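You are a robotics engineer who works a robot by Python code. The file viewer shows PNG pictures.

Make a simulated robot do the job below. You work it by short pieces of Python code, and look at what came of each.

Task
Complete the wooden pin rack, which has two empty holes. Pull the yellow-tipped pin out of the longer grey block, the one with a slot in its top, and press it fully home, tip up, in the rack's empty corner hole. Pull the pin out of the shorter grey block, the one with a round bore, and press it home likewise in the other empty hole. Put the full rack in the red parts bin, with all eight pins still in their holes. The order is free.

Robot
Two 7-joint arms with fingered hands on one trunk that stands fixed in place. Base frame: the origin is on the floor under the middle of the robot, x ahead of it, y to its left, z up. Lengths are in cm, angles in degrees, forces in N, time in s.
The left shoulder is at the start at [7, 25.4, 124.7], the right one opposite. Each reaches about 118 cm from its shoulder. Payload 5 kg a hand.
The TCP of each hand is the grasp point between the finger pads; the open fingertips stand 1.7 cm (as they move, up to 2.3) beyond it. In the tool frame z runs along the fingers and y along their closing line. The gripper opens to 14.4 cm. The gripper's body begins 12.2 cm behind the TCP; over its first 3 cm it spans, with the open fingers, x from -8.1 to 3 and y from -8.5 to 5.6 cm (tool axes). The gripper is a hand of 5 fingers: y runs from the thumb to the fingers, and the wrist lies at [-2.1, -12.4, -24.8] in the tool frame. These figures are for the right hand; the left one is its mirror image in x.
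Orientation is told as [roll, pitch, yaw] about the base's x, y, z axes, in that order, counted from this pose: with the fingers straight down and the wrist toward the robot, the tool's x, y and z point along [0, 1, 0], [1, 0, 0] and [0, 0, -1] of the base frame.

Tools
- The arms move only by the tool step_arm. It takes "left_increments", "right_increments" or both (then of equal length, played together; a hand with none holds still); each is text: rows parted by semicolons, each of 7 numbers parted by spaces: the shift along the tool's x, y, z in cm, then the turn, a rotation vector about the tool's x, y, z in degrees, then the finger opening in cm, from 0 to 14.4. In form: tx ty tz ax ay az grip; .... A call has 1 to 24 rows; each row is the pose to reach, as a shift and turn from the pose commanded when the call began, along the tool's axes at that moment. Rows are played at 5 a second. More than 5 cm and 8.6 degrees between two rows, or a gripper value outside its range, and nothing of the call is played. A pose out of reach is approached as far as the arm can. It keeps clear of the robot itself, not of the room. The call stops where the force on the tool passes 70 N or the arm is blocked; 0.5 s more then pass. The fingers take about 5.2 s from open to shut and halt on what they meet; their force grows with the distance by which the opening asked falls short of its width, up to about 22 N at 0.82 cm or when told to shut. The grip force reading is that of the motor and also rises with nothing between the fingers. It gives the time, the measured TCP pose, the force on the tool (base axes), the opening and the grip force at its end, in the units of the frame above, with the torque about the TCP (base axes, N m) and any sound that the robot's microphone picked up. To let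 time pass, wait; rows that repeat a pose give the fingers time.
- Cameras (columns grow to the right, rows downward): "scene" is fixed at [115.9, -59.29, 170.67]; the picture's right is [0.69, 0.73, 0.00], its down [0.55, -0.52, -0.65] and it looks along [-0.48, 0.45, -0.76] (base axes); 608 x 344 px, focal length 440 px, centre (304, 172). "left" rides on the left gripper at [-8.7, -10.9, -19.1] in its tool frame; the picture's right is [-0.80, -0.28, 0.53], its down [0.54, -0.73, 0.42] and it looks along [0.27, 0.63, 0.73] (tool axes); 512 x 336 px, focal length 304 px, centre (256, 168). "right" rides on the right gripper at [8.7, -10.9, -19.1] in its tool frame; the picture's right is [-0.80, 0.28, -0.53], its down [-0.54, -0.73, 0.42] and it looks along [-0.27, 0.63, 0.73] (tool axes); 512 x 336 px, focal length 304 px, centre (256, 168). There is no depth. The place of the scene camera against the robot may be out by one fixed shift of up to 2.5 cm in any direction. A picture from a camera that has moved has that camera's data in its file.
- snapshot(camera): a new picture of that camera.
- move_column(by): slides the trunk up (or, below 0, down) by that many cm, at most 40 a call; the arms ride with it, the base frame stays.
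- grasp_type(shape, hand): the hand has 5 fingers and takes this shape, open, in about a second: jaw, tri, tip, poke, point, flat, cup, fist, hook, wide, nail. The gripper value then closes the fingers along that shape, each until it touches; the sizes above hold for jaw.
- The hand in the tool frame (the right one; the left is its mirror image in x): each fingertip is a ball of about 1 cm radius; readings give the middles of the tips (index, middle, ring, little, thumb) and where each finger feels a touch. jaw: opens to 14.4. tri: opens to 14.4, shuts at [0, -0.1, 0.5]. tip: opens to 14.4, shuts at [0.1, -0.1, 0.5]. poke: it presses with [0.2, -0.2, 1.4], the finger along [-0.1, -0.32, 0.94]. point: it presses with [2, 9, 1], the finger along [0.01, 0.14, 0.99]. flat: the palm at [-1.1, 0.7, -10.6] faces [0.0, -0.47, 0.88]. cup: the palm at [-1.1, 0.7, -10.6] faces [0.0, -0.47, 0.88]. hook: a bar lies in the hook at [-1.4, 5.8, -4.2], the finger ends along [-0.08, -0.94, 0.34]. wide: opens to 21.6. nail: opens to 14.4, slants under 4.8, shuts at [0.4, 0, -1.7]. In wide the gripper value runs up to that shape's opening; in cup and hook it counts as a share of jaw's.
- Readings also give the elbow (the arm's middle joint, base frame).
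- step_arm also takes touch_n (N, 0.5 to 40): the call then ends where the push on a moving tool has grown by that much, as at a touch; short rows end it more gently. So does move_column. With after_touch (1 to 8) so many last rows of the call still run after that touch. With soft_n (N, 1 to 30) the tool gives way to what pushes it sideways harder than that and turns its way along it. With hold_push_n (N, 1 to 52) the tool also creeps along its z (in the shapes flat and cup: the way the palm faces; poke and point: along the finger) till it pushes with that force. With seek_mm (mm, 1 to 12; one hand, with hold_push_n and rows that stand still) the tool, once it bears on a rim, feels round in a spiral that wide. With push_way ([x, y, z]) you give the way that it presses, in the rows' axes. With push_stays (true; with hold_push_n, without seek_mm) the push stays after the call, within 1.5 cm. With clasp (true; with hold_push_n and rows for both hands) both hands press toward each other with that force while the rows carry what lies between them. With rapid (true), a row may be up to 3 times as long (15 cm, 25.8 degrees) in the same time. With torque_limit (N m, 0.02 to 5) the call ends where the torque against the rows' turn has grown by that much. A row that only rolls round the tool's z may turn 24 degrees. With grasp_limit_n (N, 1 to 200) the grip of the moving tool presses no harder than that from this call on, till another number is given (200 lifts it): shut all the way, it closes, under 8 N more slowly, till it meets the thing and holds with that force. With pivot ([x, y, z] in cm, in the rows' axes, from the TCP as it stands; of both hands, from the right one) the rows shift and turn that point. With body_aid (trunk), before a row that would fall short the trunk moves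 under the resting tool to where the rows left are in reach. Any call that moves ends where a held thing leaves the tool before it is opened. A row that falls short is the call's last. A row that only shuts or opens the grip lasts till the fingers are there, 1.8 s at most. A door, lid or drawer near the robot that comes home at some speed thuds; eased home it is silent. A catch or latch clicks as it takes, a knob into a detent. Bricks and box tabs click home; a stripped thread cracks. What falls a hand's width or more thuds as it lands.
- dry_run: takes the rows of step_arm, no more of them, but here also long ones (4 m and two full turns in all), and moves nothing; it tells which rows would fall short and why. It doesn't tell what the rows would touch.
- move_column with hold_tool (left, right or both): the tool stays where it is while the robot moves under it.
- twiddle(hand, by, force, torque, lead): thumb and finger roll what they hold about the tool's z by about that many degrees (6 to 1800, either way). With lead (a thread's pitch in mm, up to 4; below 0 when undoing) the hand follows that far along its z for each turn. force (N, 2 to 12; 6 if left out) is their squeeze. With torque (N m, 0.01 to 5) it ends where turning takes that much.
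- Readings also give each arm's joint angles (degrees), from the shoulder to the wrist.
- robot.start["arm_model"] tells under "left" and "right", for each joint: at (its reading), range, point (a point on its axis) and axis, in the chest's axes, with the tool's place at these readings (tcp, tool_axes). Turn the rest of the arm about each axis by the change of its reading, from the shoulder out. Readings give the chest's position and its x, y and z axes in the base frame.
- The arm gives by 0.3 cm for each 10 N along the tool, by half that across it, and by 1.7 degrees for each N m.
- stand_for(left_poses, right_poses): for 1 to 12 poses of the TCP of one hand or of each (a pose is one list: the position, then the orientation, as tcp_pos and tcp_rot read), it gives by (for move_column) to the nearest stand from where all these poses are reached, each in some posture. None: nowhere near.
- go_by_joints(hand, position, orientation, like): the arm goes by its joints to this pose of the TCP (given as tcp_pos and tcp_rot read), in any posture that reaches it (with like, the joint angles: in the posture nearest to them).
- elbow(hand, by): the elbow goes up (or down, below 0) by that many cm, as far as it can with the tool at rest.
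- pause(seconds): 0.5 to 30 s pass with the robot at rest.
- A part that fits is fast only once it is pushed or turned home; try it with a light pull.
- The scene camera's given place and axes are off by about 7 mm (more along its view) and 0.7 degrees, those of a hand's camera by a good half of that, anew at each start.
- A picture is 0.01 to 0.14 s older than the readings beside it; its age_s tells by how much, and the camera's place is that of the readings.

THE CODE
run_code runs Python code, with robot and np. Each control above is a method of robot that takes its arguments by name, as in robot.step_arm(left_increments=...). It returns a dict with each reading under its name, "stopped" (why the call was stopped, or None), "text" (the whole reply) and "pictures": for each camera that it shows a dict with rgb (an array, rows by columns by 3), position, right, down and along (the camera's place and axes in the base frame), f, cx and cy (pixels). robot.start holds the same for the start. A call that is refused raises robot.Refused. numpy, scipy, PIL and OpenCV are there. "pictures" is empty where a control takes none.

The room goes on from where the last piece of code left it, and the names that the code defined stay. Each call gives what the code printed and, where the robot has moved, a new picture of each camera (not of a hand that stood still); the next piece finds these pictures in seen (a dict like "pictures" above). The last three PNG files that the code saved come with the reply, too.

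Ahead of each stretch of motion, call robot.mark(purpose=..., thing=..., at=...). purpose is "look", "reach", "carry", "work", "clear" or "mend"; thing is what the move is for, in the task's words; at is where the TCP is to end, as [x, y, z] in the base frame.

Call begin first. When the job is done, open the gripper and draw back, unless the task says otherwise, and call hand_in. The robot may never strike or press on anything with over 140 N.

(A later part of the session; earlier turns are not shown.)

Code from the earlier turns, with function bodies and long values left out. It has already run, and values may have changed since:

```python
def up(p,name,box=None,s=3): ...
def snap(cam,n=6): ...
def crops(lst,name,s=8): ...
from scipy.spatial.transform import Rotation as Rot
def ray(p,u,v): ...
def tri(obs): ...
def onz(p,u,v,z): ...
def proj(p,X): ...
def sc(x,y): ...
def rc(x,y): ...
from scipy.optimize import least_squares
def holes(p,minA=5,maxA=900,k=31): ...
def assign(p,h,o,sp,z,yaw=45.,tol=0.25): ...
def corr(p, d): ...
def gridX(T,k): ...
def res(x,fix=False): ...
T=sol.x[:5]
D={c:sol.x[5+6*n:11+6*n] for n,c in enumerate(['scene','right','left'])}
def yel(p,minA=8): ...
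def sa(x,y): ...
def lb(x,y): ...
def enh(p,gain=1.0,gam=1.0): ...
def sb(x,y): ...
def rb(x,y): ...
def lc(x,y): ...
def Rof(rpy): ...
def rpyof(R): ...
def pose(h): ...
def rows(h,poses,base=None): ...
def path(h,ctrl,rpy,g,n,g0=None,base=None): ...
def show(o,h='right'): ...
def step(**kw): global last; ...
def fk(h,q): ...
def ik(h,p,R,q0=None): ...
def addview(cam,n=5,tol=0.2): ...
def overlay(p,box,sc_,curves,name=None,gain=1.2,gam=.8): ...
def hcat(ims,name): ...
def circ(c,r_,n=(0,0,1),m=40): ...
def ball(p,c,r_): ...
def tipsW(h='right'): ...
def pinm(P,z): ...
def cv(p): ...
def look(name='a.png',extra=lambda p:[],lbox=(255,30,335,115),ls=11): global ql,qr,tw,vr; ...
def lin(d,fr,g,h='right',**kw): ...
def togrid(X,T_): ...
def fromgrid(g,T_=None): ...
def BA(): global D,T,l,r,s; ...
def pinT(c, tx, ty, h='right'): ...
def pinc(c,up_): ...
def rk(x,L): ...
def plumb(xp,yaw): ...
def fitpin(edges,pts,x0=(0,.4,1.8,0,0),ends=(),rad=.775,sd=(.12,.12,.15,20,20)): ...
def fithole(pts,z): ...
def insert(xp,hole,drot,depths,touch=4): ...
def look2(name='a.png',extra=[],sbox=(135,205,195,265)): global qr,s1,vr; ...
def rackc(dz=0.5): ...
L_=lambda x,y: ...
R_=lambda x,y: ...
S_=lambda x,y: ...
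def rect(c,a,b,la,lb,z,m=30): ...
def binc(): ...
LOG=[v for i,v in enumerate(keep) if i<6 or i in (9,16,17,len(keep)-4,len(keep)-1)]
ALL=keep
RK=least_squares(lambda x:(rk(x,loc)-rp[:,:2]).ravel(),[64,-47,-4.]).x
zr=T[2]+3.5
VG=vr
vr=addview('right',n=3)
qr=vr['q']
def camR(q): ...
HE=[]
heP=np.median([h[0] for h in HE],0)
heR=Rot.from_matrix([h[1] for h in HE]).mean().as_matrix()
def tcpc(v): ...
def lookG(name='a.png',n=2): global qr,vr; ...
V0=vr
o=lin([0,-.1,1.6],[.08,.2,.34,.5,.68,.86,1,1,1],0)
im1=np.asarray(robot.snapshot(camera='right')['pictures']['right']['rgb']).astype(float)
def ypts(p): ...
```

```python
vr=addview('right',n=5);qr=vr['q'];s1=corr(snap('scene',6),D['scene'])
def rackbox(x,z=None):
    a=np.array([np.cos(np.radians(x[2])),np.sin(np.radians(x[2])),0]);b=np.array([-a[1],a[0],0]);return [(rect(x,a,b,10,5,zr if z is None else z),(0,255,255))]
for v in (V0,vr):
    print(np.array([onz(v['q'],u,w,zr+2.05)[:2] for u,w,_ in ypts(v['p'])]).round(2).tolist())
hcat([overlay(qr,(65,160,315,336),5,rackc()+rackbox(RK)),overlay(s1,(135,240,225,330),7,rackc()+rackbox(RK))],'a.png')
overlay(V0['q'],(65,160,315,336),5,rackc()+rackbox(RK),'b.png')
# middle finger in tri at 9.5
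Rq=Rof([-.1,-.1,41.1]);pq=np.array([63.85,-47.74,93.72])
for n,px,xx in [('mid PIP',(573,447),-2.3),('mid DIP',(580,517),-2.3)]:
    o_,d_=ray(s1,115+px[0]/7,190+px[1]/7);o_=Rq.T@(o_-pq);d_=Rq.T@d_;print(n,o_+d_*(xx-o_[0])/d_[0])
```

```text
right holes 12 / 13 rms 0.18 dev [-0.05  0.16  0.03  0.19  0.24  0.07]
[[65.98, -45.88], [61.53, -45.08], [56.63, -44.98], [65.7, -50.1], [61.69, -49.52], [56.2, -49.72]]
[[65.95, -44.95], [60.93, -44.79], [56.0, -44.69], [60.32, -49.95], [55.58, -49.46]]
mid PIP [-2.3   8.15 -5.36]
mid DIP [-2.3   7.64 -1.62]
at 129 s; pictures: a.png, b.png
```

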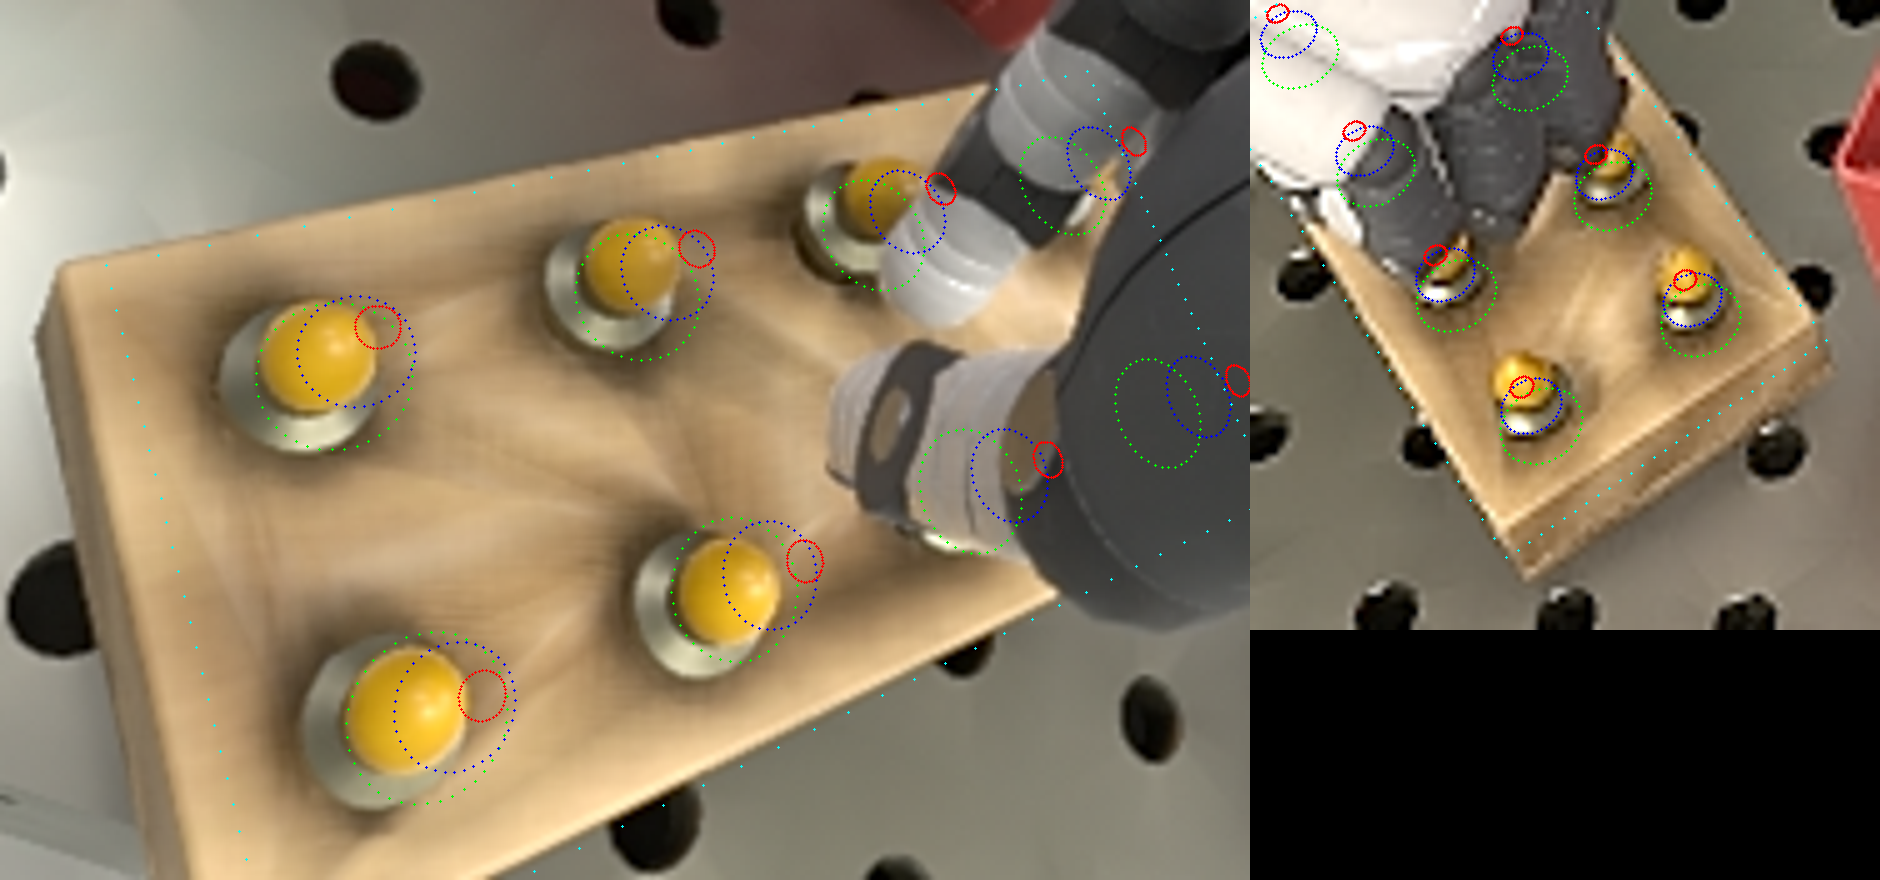

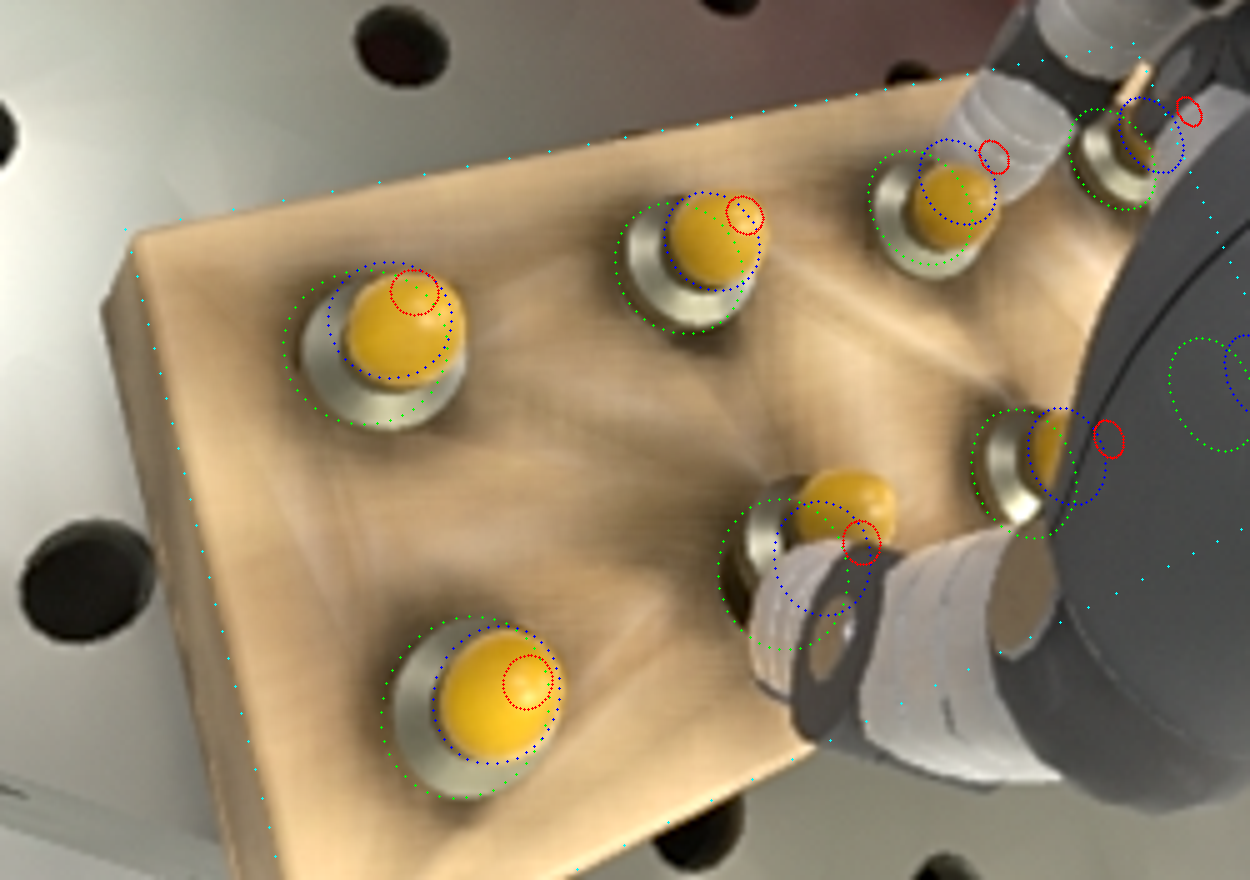

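```python
def fitrack(obs,x0):
    def f(x):
        a=np.array([np.cos(np.radians(x[2])),np.sin(np.radians(x[2]))]);b=np.array([-a[1],a[0]]);out=[]
        for p,u,v,la,lb_ in obs:
            X=onz(p,u,v,zr)[:2]-x[:2]
            if la is not None:out.append(X@a-la)
            if lb_ is not None:out.append(X@b-lb_)
        return np.array(out)
    so=least_squares(f,x0);print(so.x,so.fun);return so.x
R_=lambda x,y:(qr,65+x/5,160+y/5);S_=lambda x,y:(s1,135+(x-1250)/7,240+y/7)
RK0=RK.copy()
RK=fitrack([(*R_(62,268),-10,5),(*R_(980,87),None,5),(*R_(190,870),-10,None),(*R_(490,878),None,-5),(*R_(1055,597),None,-5),(*S_(1812,315),10,5),(*S_(1503,530),10,-5)],RK)
v=LOG[-4];print(v['tcp'][0]);pq,Rq=tcpc(v)
for n,p,u,w,xx in [('mid PIP',v['q'],195+648/6,145+125/6,0.2),('mid DIP',v['q'],195+565/6,145+370/6,0.0),('ring PIP',s1,150+268/13,230+603/13,-4.7),('little PIP',s1,150+102/13,230+685/13,-6.9)]:
    o_,d_=ray(p,u,w);o_=Rq.T@(o_-pq);d_=Rq.T@d_;print(n,o_+d_*(xx-o_[0])/d_[0],d_/d_[0])
```

```text
[ 63.21 -47.54  -4.01] [ 0.19 -0.03 -0.04  0.07  0.04  0.01 -0.2  -0.09 -0.06  0.11]
[ 64.27 -47.68  90.96]
mid PIP [ 0.2   3.42 -5.55] [ 1.   -1.75 -1.67]
mid DIP [ 0.    0.2  -4.77] [ 1.   -1.34 -1.72]
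ring PIP [-4.7   3.02 -4.03] [ 1.   -0.8   2.06]
little PIP [-6.9   1.71 -5.61] [ 1.   -0.89  2.15]
at 129 s; pictures: none, as the robot has not moved
```

```python
RK=np.array([63.27,-47.5,-4.1]);rpyS=[-4,-1,RK[2]+90];RS=Rof(rpyS)
tS=np.r_[RK[:2]+[.06,.08],88.69-.62]-RS@[.25,-.1,.5];print(tS)
robot.mark(purpose='mend',thing='grip the full pin rack by its wooden sides',at=[float(x) for x in tS])
pr=path('right',[[64.2,-47.9,95.0],[tS[0],tS[1],95.0],tS+[0,0,4.6]],rpyS,11.6,19)
pr=[(p,R,min(11.6,1.0+.58*(i+1))) for i,(p,R,g) in enumerate(pr)]
print(robot.dry_run(right_increments=rows('right',pr))['text'].split('\n')[0])
o=step(right_increments=rows('right',pr));show(o)
vr=addview('right',n=3);qr=vr['q'];s1=corr(snap('scene',4),D['scene'])
for p_,R in (pose('right'),tcpc(vr)):print(p_,rpyof(R),(np.r_[RK[:2],zr-.6+p_[2]-tS[2]]-p_)@R)
hcat([overlay(qr,(60,100,340,336),4,rackc()+rackbox(RK)),overlay(s1,(115,200,235,330),6,rackc()+rackbox(RK))],'a.png')
```

```text
[ 63.55 -47.34  88.59]
every row is in reach
t 133.6 stopped None
   right_tcp_pos: [63.53, -47.35, 93.27]
   right_tcp_rot: [-3.8, -1.0, 85.7]
   right_wrist_force: [-0.4, -1.1, -0.2]
   right_ft_torque: [-0.01, 0.03, 0.01]
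   right_gripper_width: 7.93
   right_gripper_force: 0.1
   right_shape: tip
   right_fingertips: [[-0.03, 5.04, 0.63], [-1.18, -0.55, -6.63], [-3.56, -0.99, -7.86], [-5.21, -1.16, -8.81], [0.01, -5.15, 0.37]]
   right_joint angles: [32.2, 65.5, -21.7, 95.8, 104.5, -87.0, -69.0]
   right_elbow: [20.75, -67.65, 109.2]
   right joints allow a turn about the tool's z of: [210.0, -120.0]
   chest position: [0.62, -0.15, 124.68]
right holes 9 / 10 rms 0.15 dev [-0.07  0.24  0.05  0.16  0.24 -0.07]
[ 63.53 -47.35  93.27] [-3.8 -1.  85.7] [ 0.3  -0.18  0.74]
[ 63.58 -47.37  93.11] [-3.96 -1.16 85.85] [ 0.35 -0.17  0.73]
at 134 s; pictures: scene, right, a.png
```

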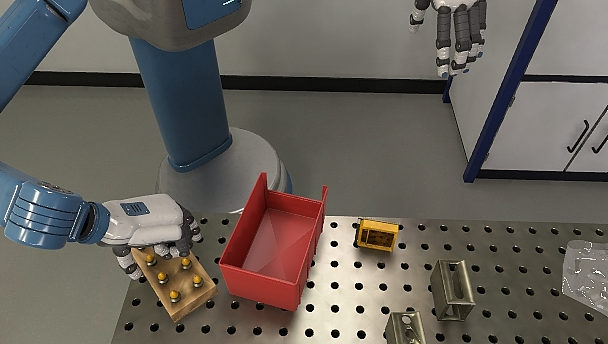

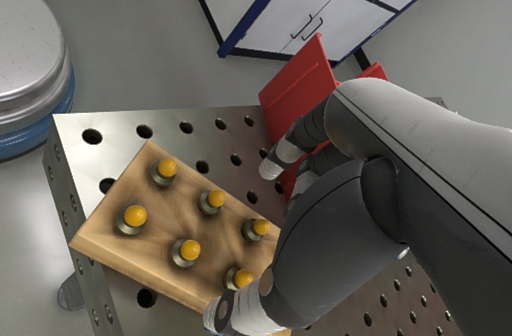

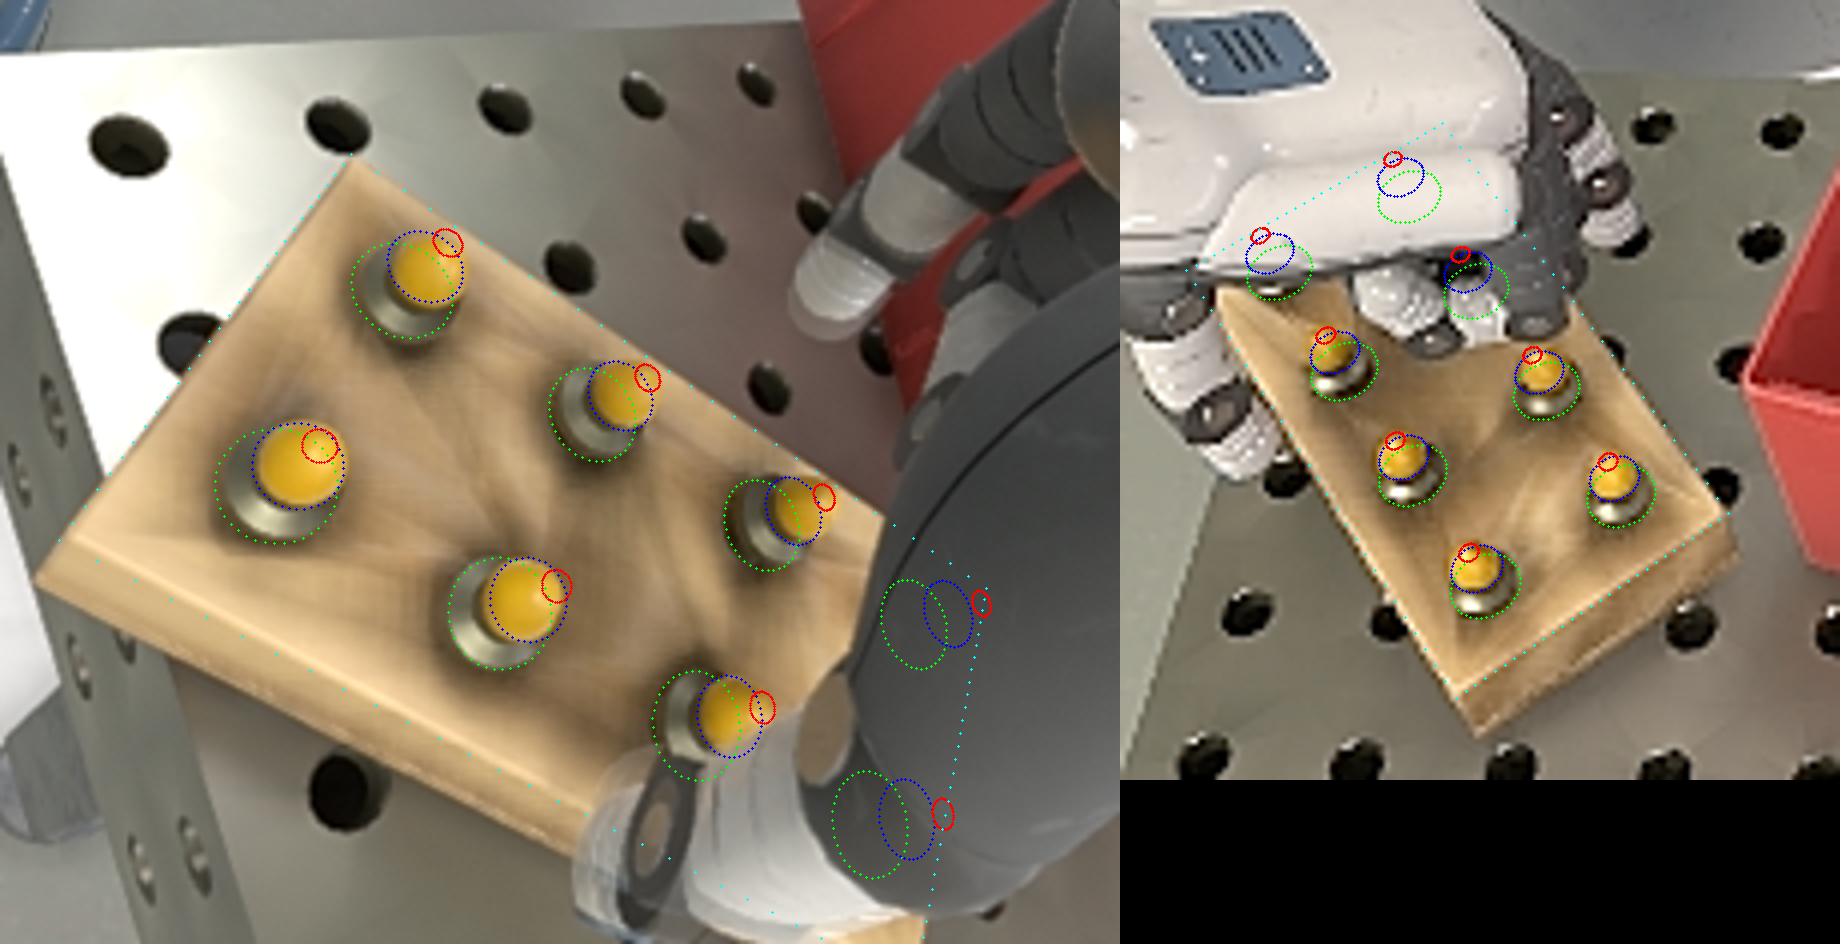

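```python
p0,Rb=pose('right');tgt=tS+[-.05,.08,0]
o=step(right_increments=rows('right',[(p0+(tgt-p0)*f,Rb,11.6) for f in (.05,.15,.28,.4)]));print(o['right_gripper_width'],o['right_fingertips'])
if o['right_gripper_width']>11:
    p0,Rb=pose('right')
    o=step(right_increments=rows('right',[(p0+(tgt-p0)*f,Rb,11.6) for f in (.16,.33,.5,.65,.78,.88,.95,1)]),touch_n=2.5);show(o)
vr=addview('right',n=3);qr=vr['q'];s1=corr(snap('scene',4),D['scene'])
for p_,R in (pose('right'),tcpc(vr)):print(p_,rpyof(R),(np.r_[RK[:2],zr-.6]-p_)@R)
hcat([overlay(qr,(70,90,350,336),4,rackbox(RK)),overlay(s1,(110,210,230,330),6,rackbox(RK))],'a.png')
```

```text
11.7 [[-0.05, 6.82, 0.61], [-1.18, -0.55, -6.63], [-3.56, -0.99, -7.86], [-5.21, -1.16, -8.81], [0.01, -6.93, 0.38]]
t 137.2 stopped None
   right_tcp_pos: [63.53, -47.34, 88.36]
   right_tcp_rot: [-3.8, -1.0, 85.7]
   right_wrist_force: [-0.7, -0.1, -0.7]
   right_ft_torque: [0.02, -0.01, -0.01]
   right_gripper_width: 11.7
   right_gripper_force: 0.2
   right_shape: tip
   right_fingertips: [[-0.05, 6.82, 0.61], [-1.18, -0.55, -6.63], [-3.56, -0.99, -7.86], [-5.21, -1.16, -8.81], [0.01, -6.93, 0.38]]
   right_joint angles: [28.5, 64.5, -22.2, 94.5, 102.9, -84.0, -72.2]
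   right_elbow: [20.16, -66.75, 107.78]
   right joints allow a turn about the tool's z of: [210.0, -120.0]
   chest position: [0.62, -0.14, 124.68]
right holes 8 / 9 rms 0.19 dev [ 0.1   0.15  0.01  0.35  0.07 -0.2 ]
[ 63.53 -47.34  88.36] [-3.8 -1.  85.7] [ 0.28 -0.19  0.51]
[ 63.55 -47.46  88.34] [-3.9  -1.12 85.97] [ 0.31 -0.07  0.49]
at 137 s; pictures: scene, right, a.png
```

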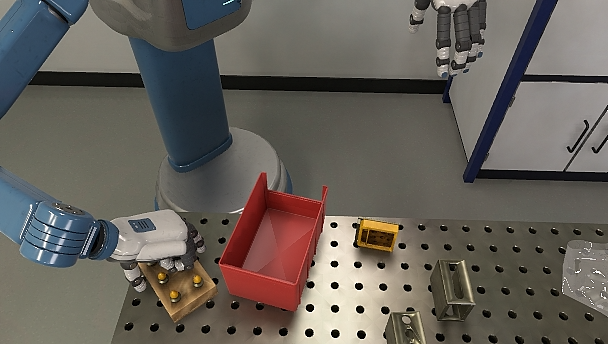

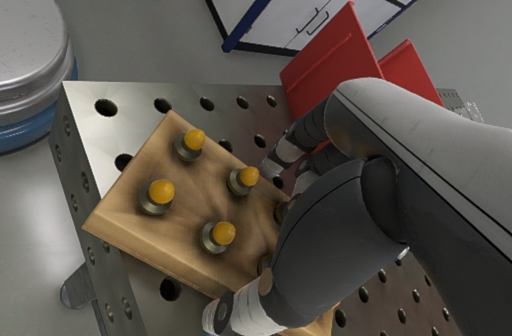

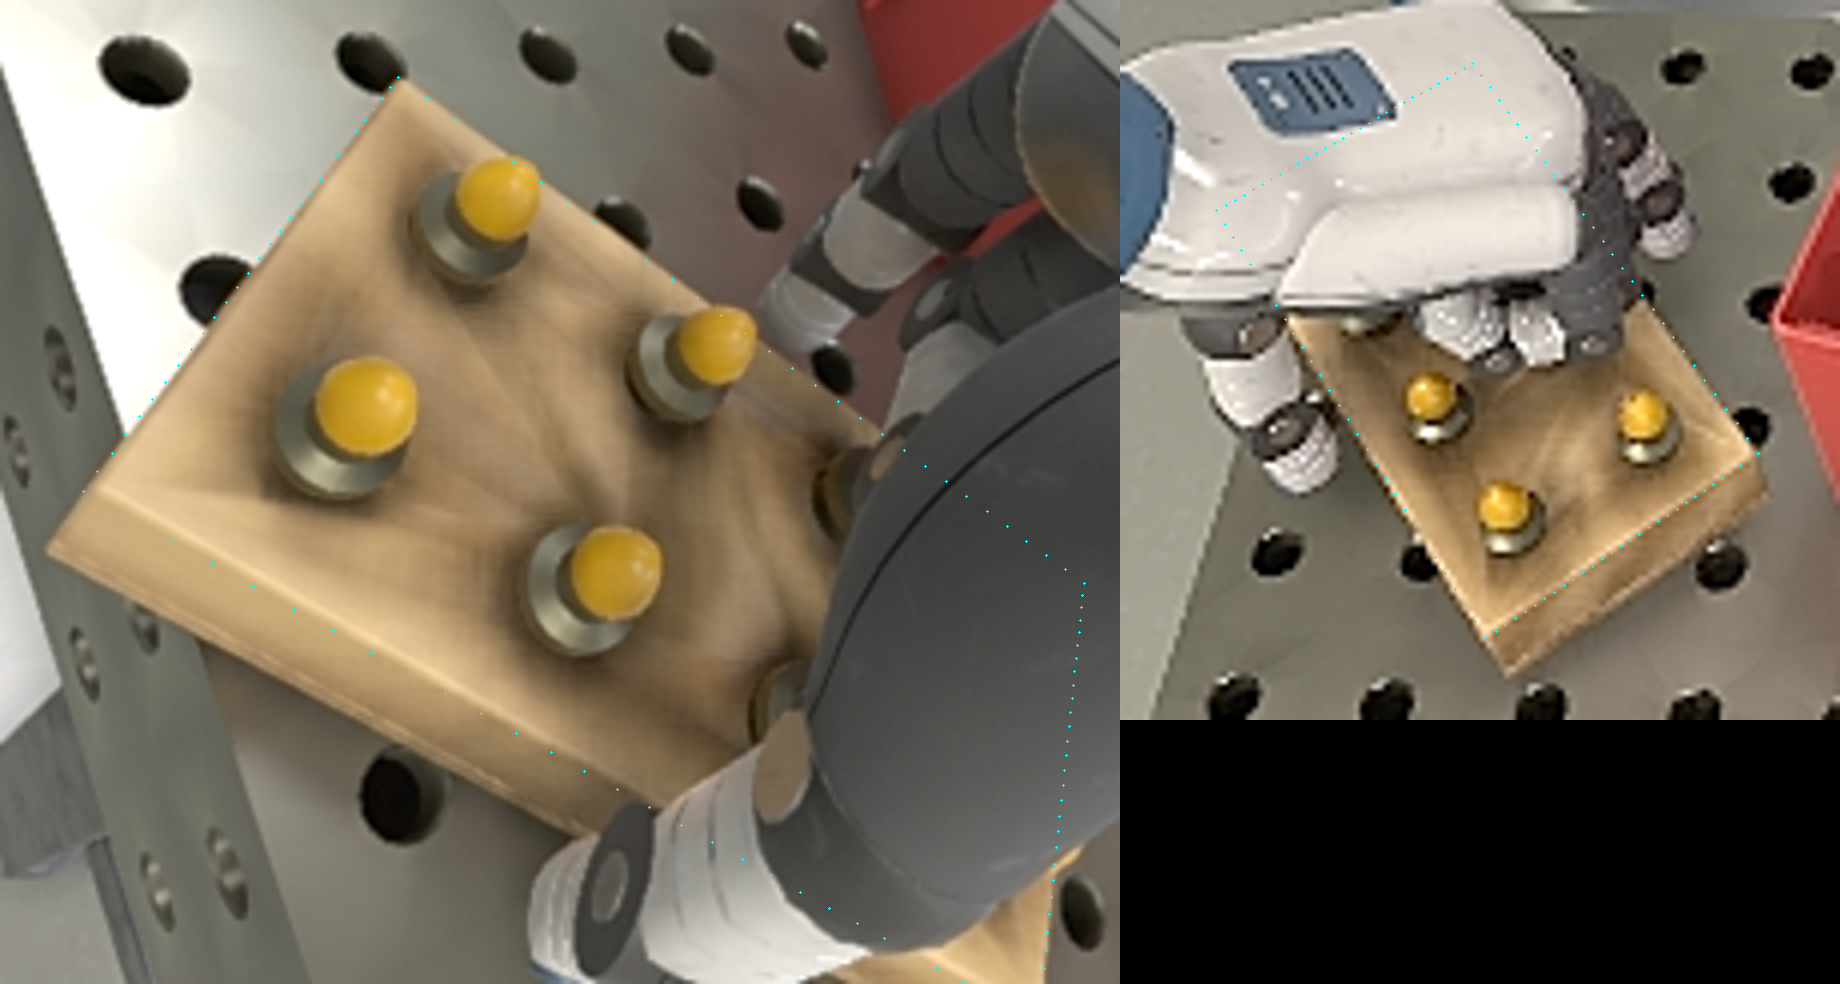

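```python
o=step(right_increments='0.08 -0.05 -0.05 0 0 0 10.8; 0.08 -0.05 -0.05 0 0 0 0; 0.08 -0.05 -0.05 0 0 0 0');show(o)
V0=addview('right',n=2)
if o['right_gripper_force']>18 and o['stopped'] is None:
    robot.mark(purpose='carry',thing='the full pin rack into the red parts bin',at=[75.3,-28.4,91.0])
    o=lin([-.1,-.2,1.8],[.08,.2,.34,.5,.68,.86,1],0);show(o)
im1=np.asarray(robot.snapshot(camera='right')['pictures']['right']['rgb']).astype(float)
vr=addview('right',n=2);qr=vr['q'];s1=corr(snap('scene',2),D['scene'])
print(ypts(V0['p']),'\n',ypts(dict(rgb=im1)),'\n',ypts(vr['p']))
hcat([overlay(qr,(70,90,350,336),4,[]),overlay(s1,(110,210,230,330),6,[])],'a.png')
```

```text
t 139.2 stopped None
   right_tcp_pos: [63.33, -47.57, 88.46]
   right_tcp_rot: [-3.8, -0.9, 85.6]
   right_wrist_force: [-0.6, -2.3, 0.3]
   right_mean force: [0.33, -1.9, -0.13]
   right_ft_torque: [-0.01, 0.01, -0.03]
   right_gripper_width: 9.21
   right_gripper_force: 21.7
   right_shape: tip
   right_fingertips: [[0.02, 5.58, 0.5], [-1.21, -0.55, -7.92], [-3.52, -0.95, -8.85], [-5.2, -0.93, -9.71], [0.01, -5.82, 0.38]]
   right_touch: [[-0.08, 5.04, 0.53], -, -, -, [-0.05, -4.98, 0.33]]
   right_joint angles: [28.4, 64.6, -22.1, 94.5, 103.0, -84.0, -72.2]
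   right_elbow: [19.92, -67.0, 107.47]
   right joints allow a turn about the tool's z of: [210.0, -120.0]
   chest position: [0.62, -0.16, 124.68]
right holes 8 / 9 rms 0.26 dev [ 0.02  0.31 -0.07  0.22 -0.14 -0.1 ]
t 141.0 stopped None
   right_tcp_pos: [63.32, -47.71, 90.34]
   right_tcp_rot: [-3.8, -1.0, 85.7]
   right_wrist_force: [1.0, -1.4, -11.4]
   right_ft_torque: [-0.03, -0.01, 0.01]
   right_gripper_width: 9.25
   right_gripper_force: 21.8
   right_shape: tip
   right_fingertips: [[0.02, 5.58, 0.5], [-1.15, -0.31, -8.29], [-3.6, -0.64, -9.29], [-5.19, -0.81, -9.99], [0.01, -5.82, 0.38]]
   right_touch: [[0.02, 4.99, 0.58], -, -, -, [-0.03, -5.0, 0.53]]
   right_joint angles: [29.4, 65.3, -21.5, 95.1, 103.8, -85.2, -71.2]
   right_elbow: [20.12, -67.4, 107.97]
   right joints allow a turn about the tool's z of: [210.0, -120.0]
   chest position: [0.72, -0.18, 124.62]
right holes 6 / 7 rms 0.15 dev [-0.11  0.28 -0.03  0.21  0.4  -0.13]
[[248.89 175.61 254.  ]
 [163.42 191.24 494.  ]
 [225.16 231.64 413.  ]] 
 [[247.13 175.77 244.  ]
 [160.73 192.17 464.  ]
 [222.76 231.67 380.  ]] 
 [[247.33 175.64 246.  ]
 [160.86 192.12 471.  ]
 [222.71 231.51 387.  ]]
at 141 s; pictures: scene, right, a.png
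```

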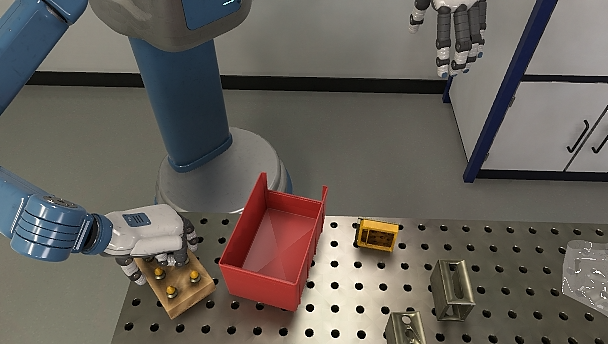

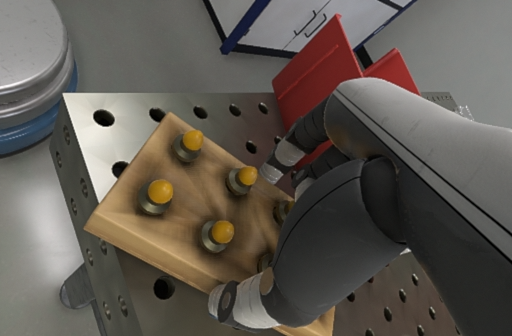

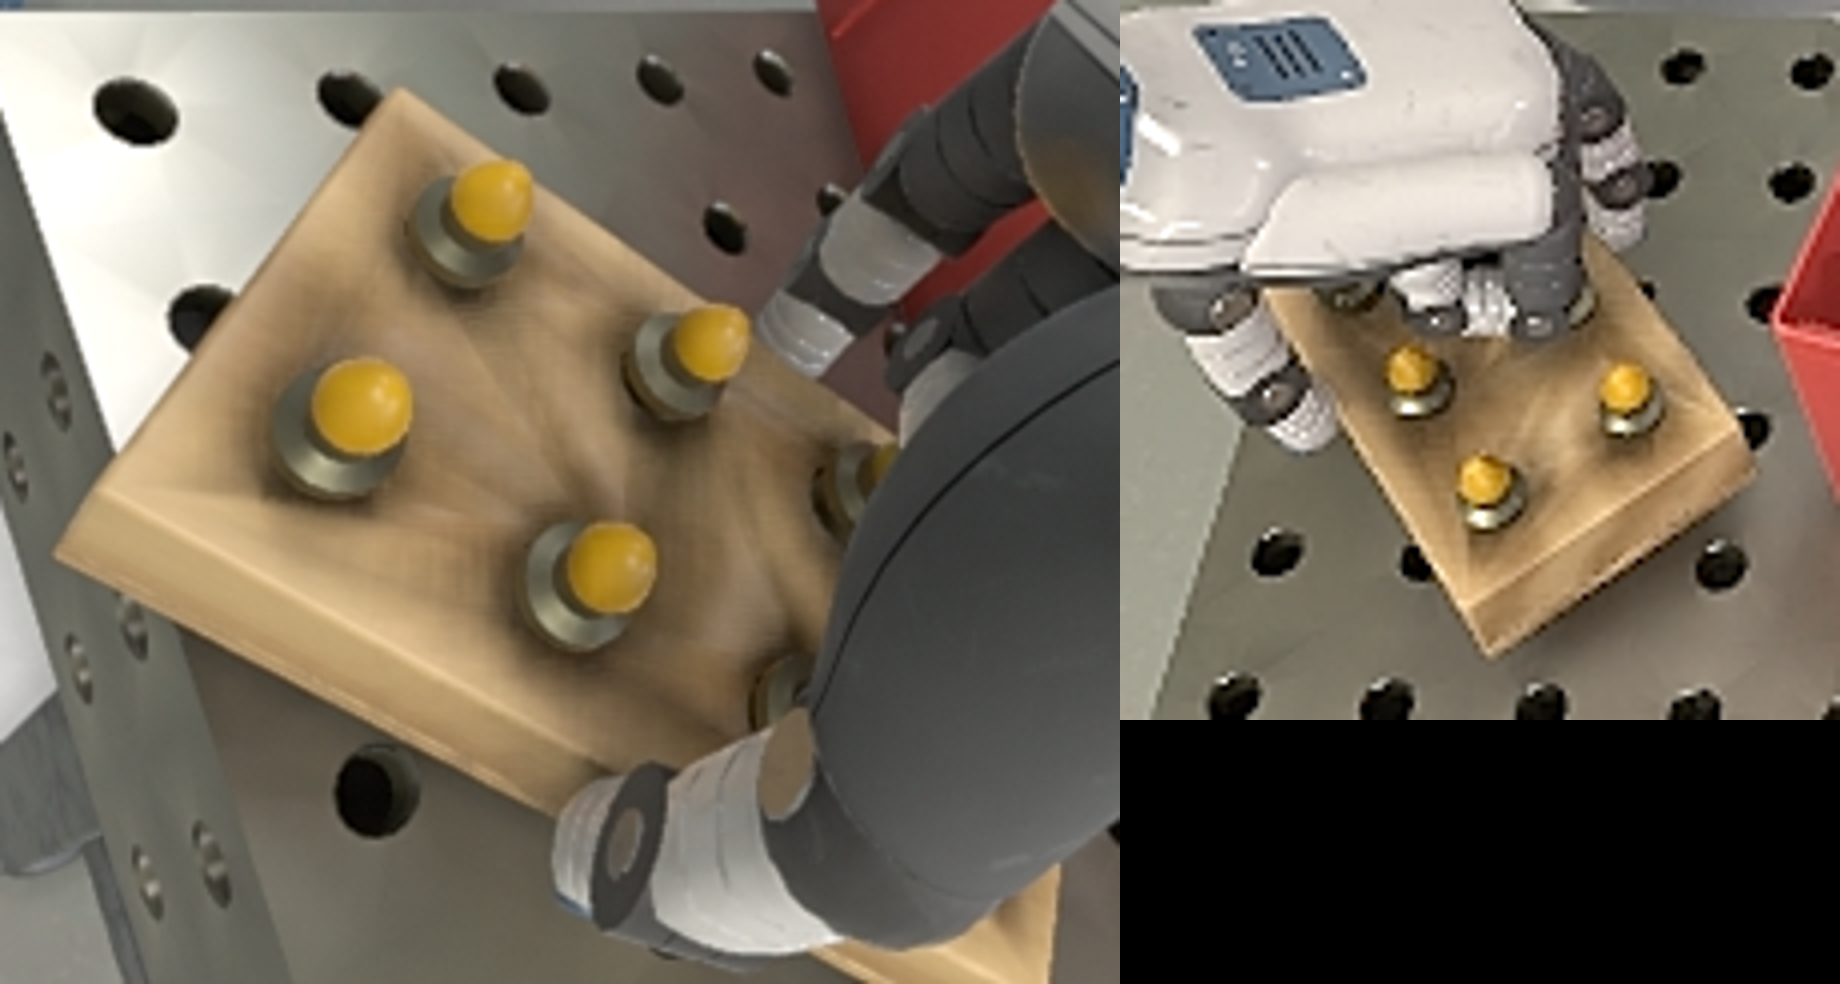

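```python
V1=vr
zrim=T[2]+12.62
pts={'FL':onz(*rb(205,92),zrim),'BL':onz(*rb(1465,415),zrim),'BR':onz(*rb(1517,972),zrim),'FR':onz(*rb(85,780),zrim)}
a=pts['BR']-pts['FR']+pts['BL']-pts['FL'];a[2]=0;a/=np.linalg.norm(a);binA=a;binB=np.array([-a[1],a[0],0]);binC=np.mean(list(pts.values()),0);yb=np.degrees(np.arctan2(a[1],a[0]));print(binC,yb)
pg,Rg=V0['tcp']
Rk=Rot.from_euler('z',RK[2],degrees=True).as_matrix();rcT=np.array([.25,0,0]);rcT=Rg.T@(np.r_[RK[:2],88.62]-pg);rcT[1]=0;rcT[0]=.25;RkT=Rg.T@Rk;print(rcT)
rpyD=[-3.8,-1.0,rpyof(Rg)[2]+yb-RK[2]];RD=Rof(rpyD)
tD=binC-.3*binA+.27*binB+[.03,.06,0];tD[2]=zrim+3.6+2.2;tD=tD-RD@rcT;print(tD,rpyD)
pr=path('right',[[62.6,-48.6,101],[61.5,-50,108.5],[70,-36.5,106],tD],rpyD,0,24)
E=np.array([[x,y,-3.55] for x in np.linspace(-10,10,21) for y in np.linspace(-5,5,11)])
cl=[]
for p,R,g in pr:
    X=p+(rcT+E@RkT.T)@R.T-binC;d=np.stack([np.abs(X@binA)-11.8,np.abs(X@binB)-7.5,X[:,2]-.15],1);cl.append(np.linalg.norm(np.maximum(d,0),axis=1).min())
print(np.array(cl));d=robot.dry_run(right_increments=rows('right',pr))['text'];print(d)
if min(cl)>1.3 and d.startswith('every'):
    o=step(right_increments=rows('right',pr));show(o)
    vr=addview('right',n=3);qr=vr['q'];s1=corr(snap('scene',3),D['scene']);print(ypts(vr['p']))
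    hcat([overlay(qr,(0,0,400,336),3,binc()),overlay(s1,(195,130,345,320),5,binc())],'a.png')
```

```text
[ 75.3  -28.46  97.55] -58.686963593887704
[ 0.25  0.   -0.16]
[ 75.54 -28.22 103.2 ] [-3.8, -1.0, np.float64(31.013036406112292)]
[1.93 2.04 2.27 2.62 3.06 3.53 3.9  4.03 3.91 3.91 3.9  4.09 4.33 4.4  4.34 4.17 3.92 3.61 3.26 2.9  2.58 2.32 2.15 2.09]
every row is in reach
right fingertips at the last pose, as now bent (base frame): [[80.2, -25.3, 102.8], [75.3, -28.9, 111.6], [76.3, -31.1, 112.8], [76.9, -32.6, 113.6], [70.5, -31.2, 102.7]]
t 146.2 stopped None
   right_tcp_pos: [75.41, -28.11, 103.12]
   right_tcp_rot: [-4.0, -1.1, 31.2]
   right_wrist_force: [-0.2, -0.4, -10.8]
   right_ft_torque: [-0.04, -0.03, 0.01]
   right_gripper_width: 9.19
   right_gripper_force: 22.1
   right_shape: tip
   right_fingertips: [[0.02, 5.58, 0.5], [-1.15, -0.31, -8.29], [-3.6, -0.64, -9.29], [-5.19, -0.81, -9.99], [0.11, -5.81, 0.38]]
   right_touch: [[0.03, 4.98, 0.58], -, -, -, [0.09, -5.03, 0.55]]
   right_joint angles: [53.0, 49.0, -35.2, 109.7, 62.0, -83.2, 9.8]
   right_elbow: [34.27, -59.33, 107.59]
   right joints allow a turn about the tool's z of: [150.0, -180.0]
   chest position: [0.96, -0.07, 124.68]
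right holes 20 / 20 rms 0.21 dev [-0.01 -0.01 -0.06 -0.04  0.12 -0.05]
[[247.39 175.02 245.  ]
 [160.58 190.42 429.  ]
 [222.24 230.88 357.  ]]
at 146 s; pictures: scene, right, a.png
```

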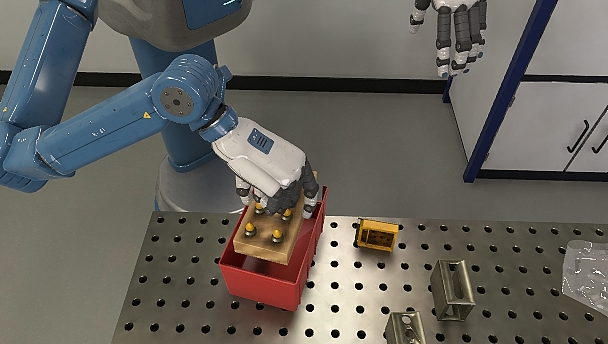

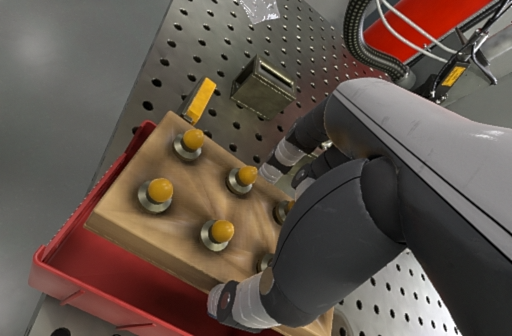

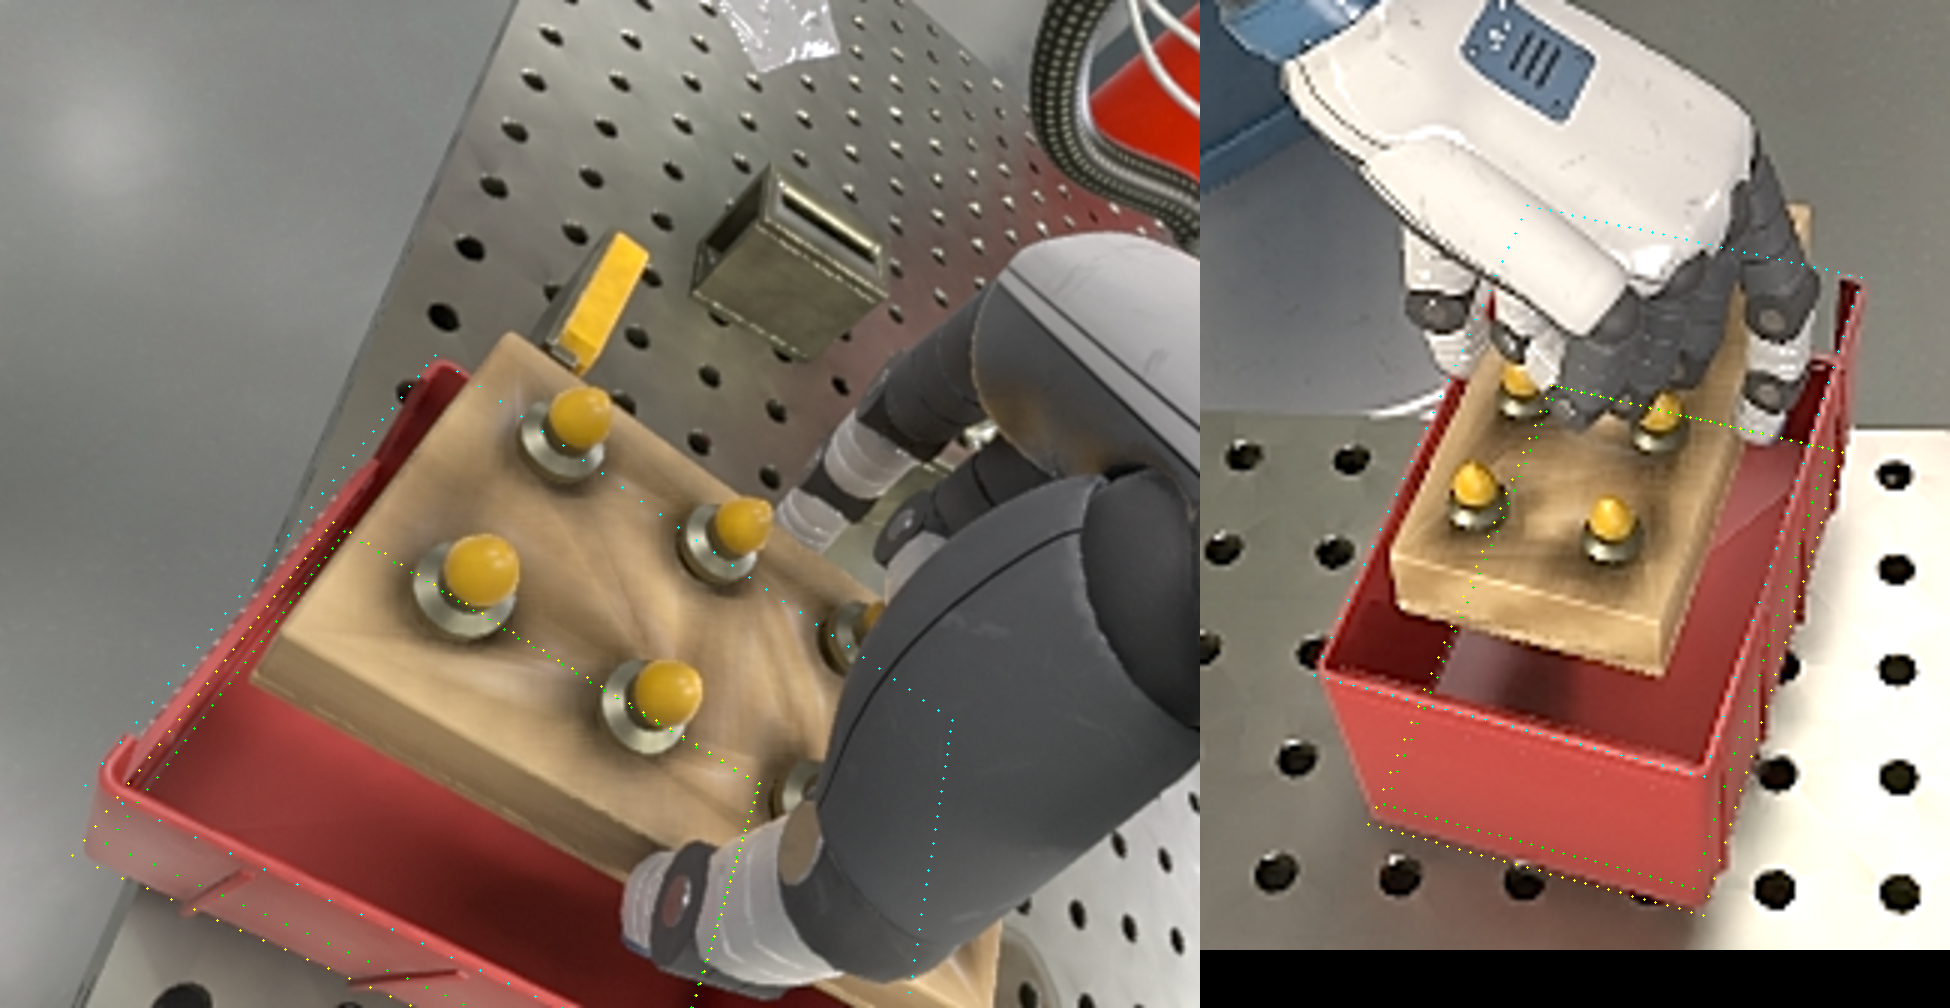

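```python
Bm=np.stack([binA,binB,[0,0,1.]],1)
def tobin(X):return (np.asarray(X)-np.r_[binC[:2],0])@Bm
R_=lambda x,y:(qr,x/3,y/3);S_=lambda x,y:(s1,195+(x-1200)/5,130+y/5)
obs=[(*R_(508,331),(-1,1,0)),(*R_(283,628),(-1,-1,0)),(*R_(251,678),(-1,-1,1)),(*S_(1390,552),(1,-1,0)),(*S_(1668,622),(1,1,0)),(*S_(1663,676),(1,1,1)),(*S_(1397,603),(1,-1,1)),(*S_(1811,207),(-1,1,0))]
def rackX(x,c):return np.r_[binC[:2],0]+Bm@(x[:3]+Rot.from_rotvec(np.radians(x[3:6])).as_matrix()@(np.array(c)*[x[6],x[7],-x[8]]))
so=least_squares(lambda x:np.concatenate([proj(p,rackX(x,c))-[u,v] for p,u,v,c in obs]),[0,0,103,0,0,0,10,5,3.5]);print(so.x,so.fun)
for p_,R in (pose('right'),tcpc(vr)):print(tobin(p_),rpyof(R))
def rectline(b,a=-0.1):return np.array([np.r_[binC[:2],0]+Bm@[a,b,z] for z in np.arange(100,113,.25)])
cv_=[(rectline(b),col) for b,col in [(-7,(255,0,0)),(7,(255,0,0)),(-6.5,(0,255,0)),(6.5,(0,255,0))]]
hcat([overlay(s1,(222,160,267,215),17,cv_),overlay(s1,(290,165,335,225),16,cv_)],'a.png')
overlay(qr,(20,225,130,336),9,[(rect(binC,binA,binB,11.45,7.15,zrim,80),(0,255,255)),(rect(binC,binA,binB,11.7,7.45,zrim,80),(255,255,0))],'b.png',gain=1.5)
```

```text
[ -0.47   0.45 103.25  -1.63  -1.7   -0.04   9.98   4.97   3.27] [-0.08 -0.34 -0.06 -0.16  0.14  0.38  0.14  0.01 -0.65  0.49  0.18 -0.44  0.25 -0.07  0.05  0.33]
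[ -0.24   0.27 103.12] [-4.  -1.1 31.2]
[ -0.18   0.19 103.13] [-4.06 -1.09 31.2 ]
at 146 s; pictures: a.png, b.png
```

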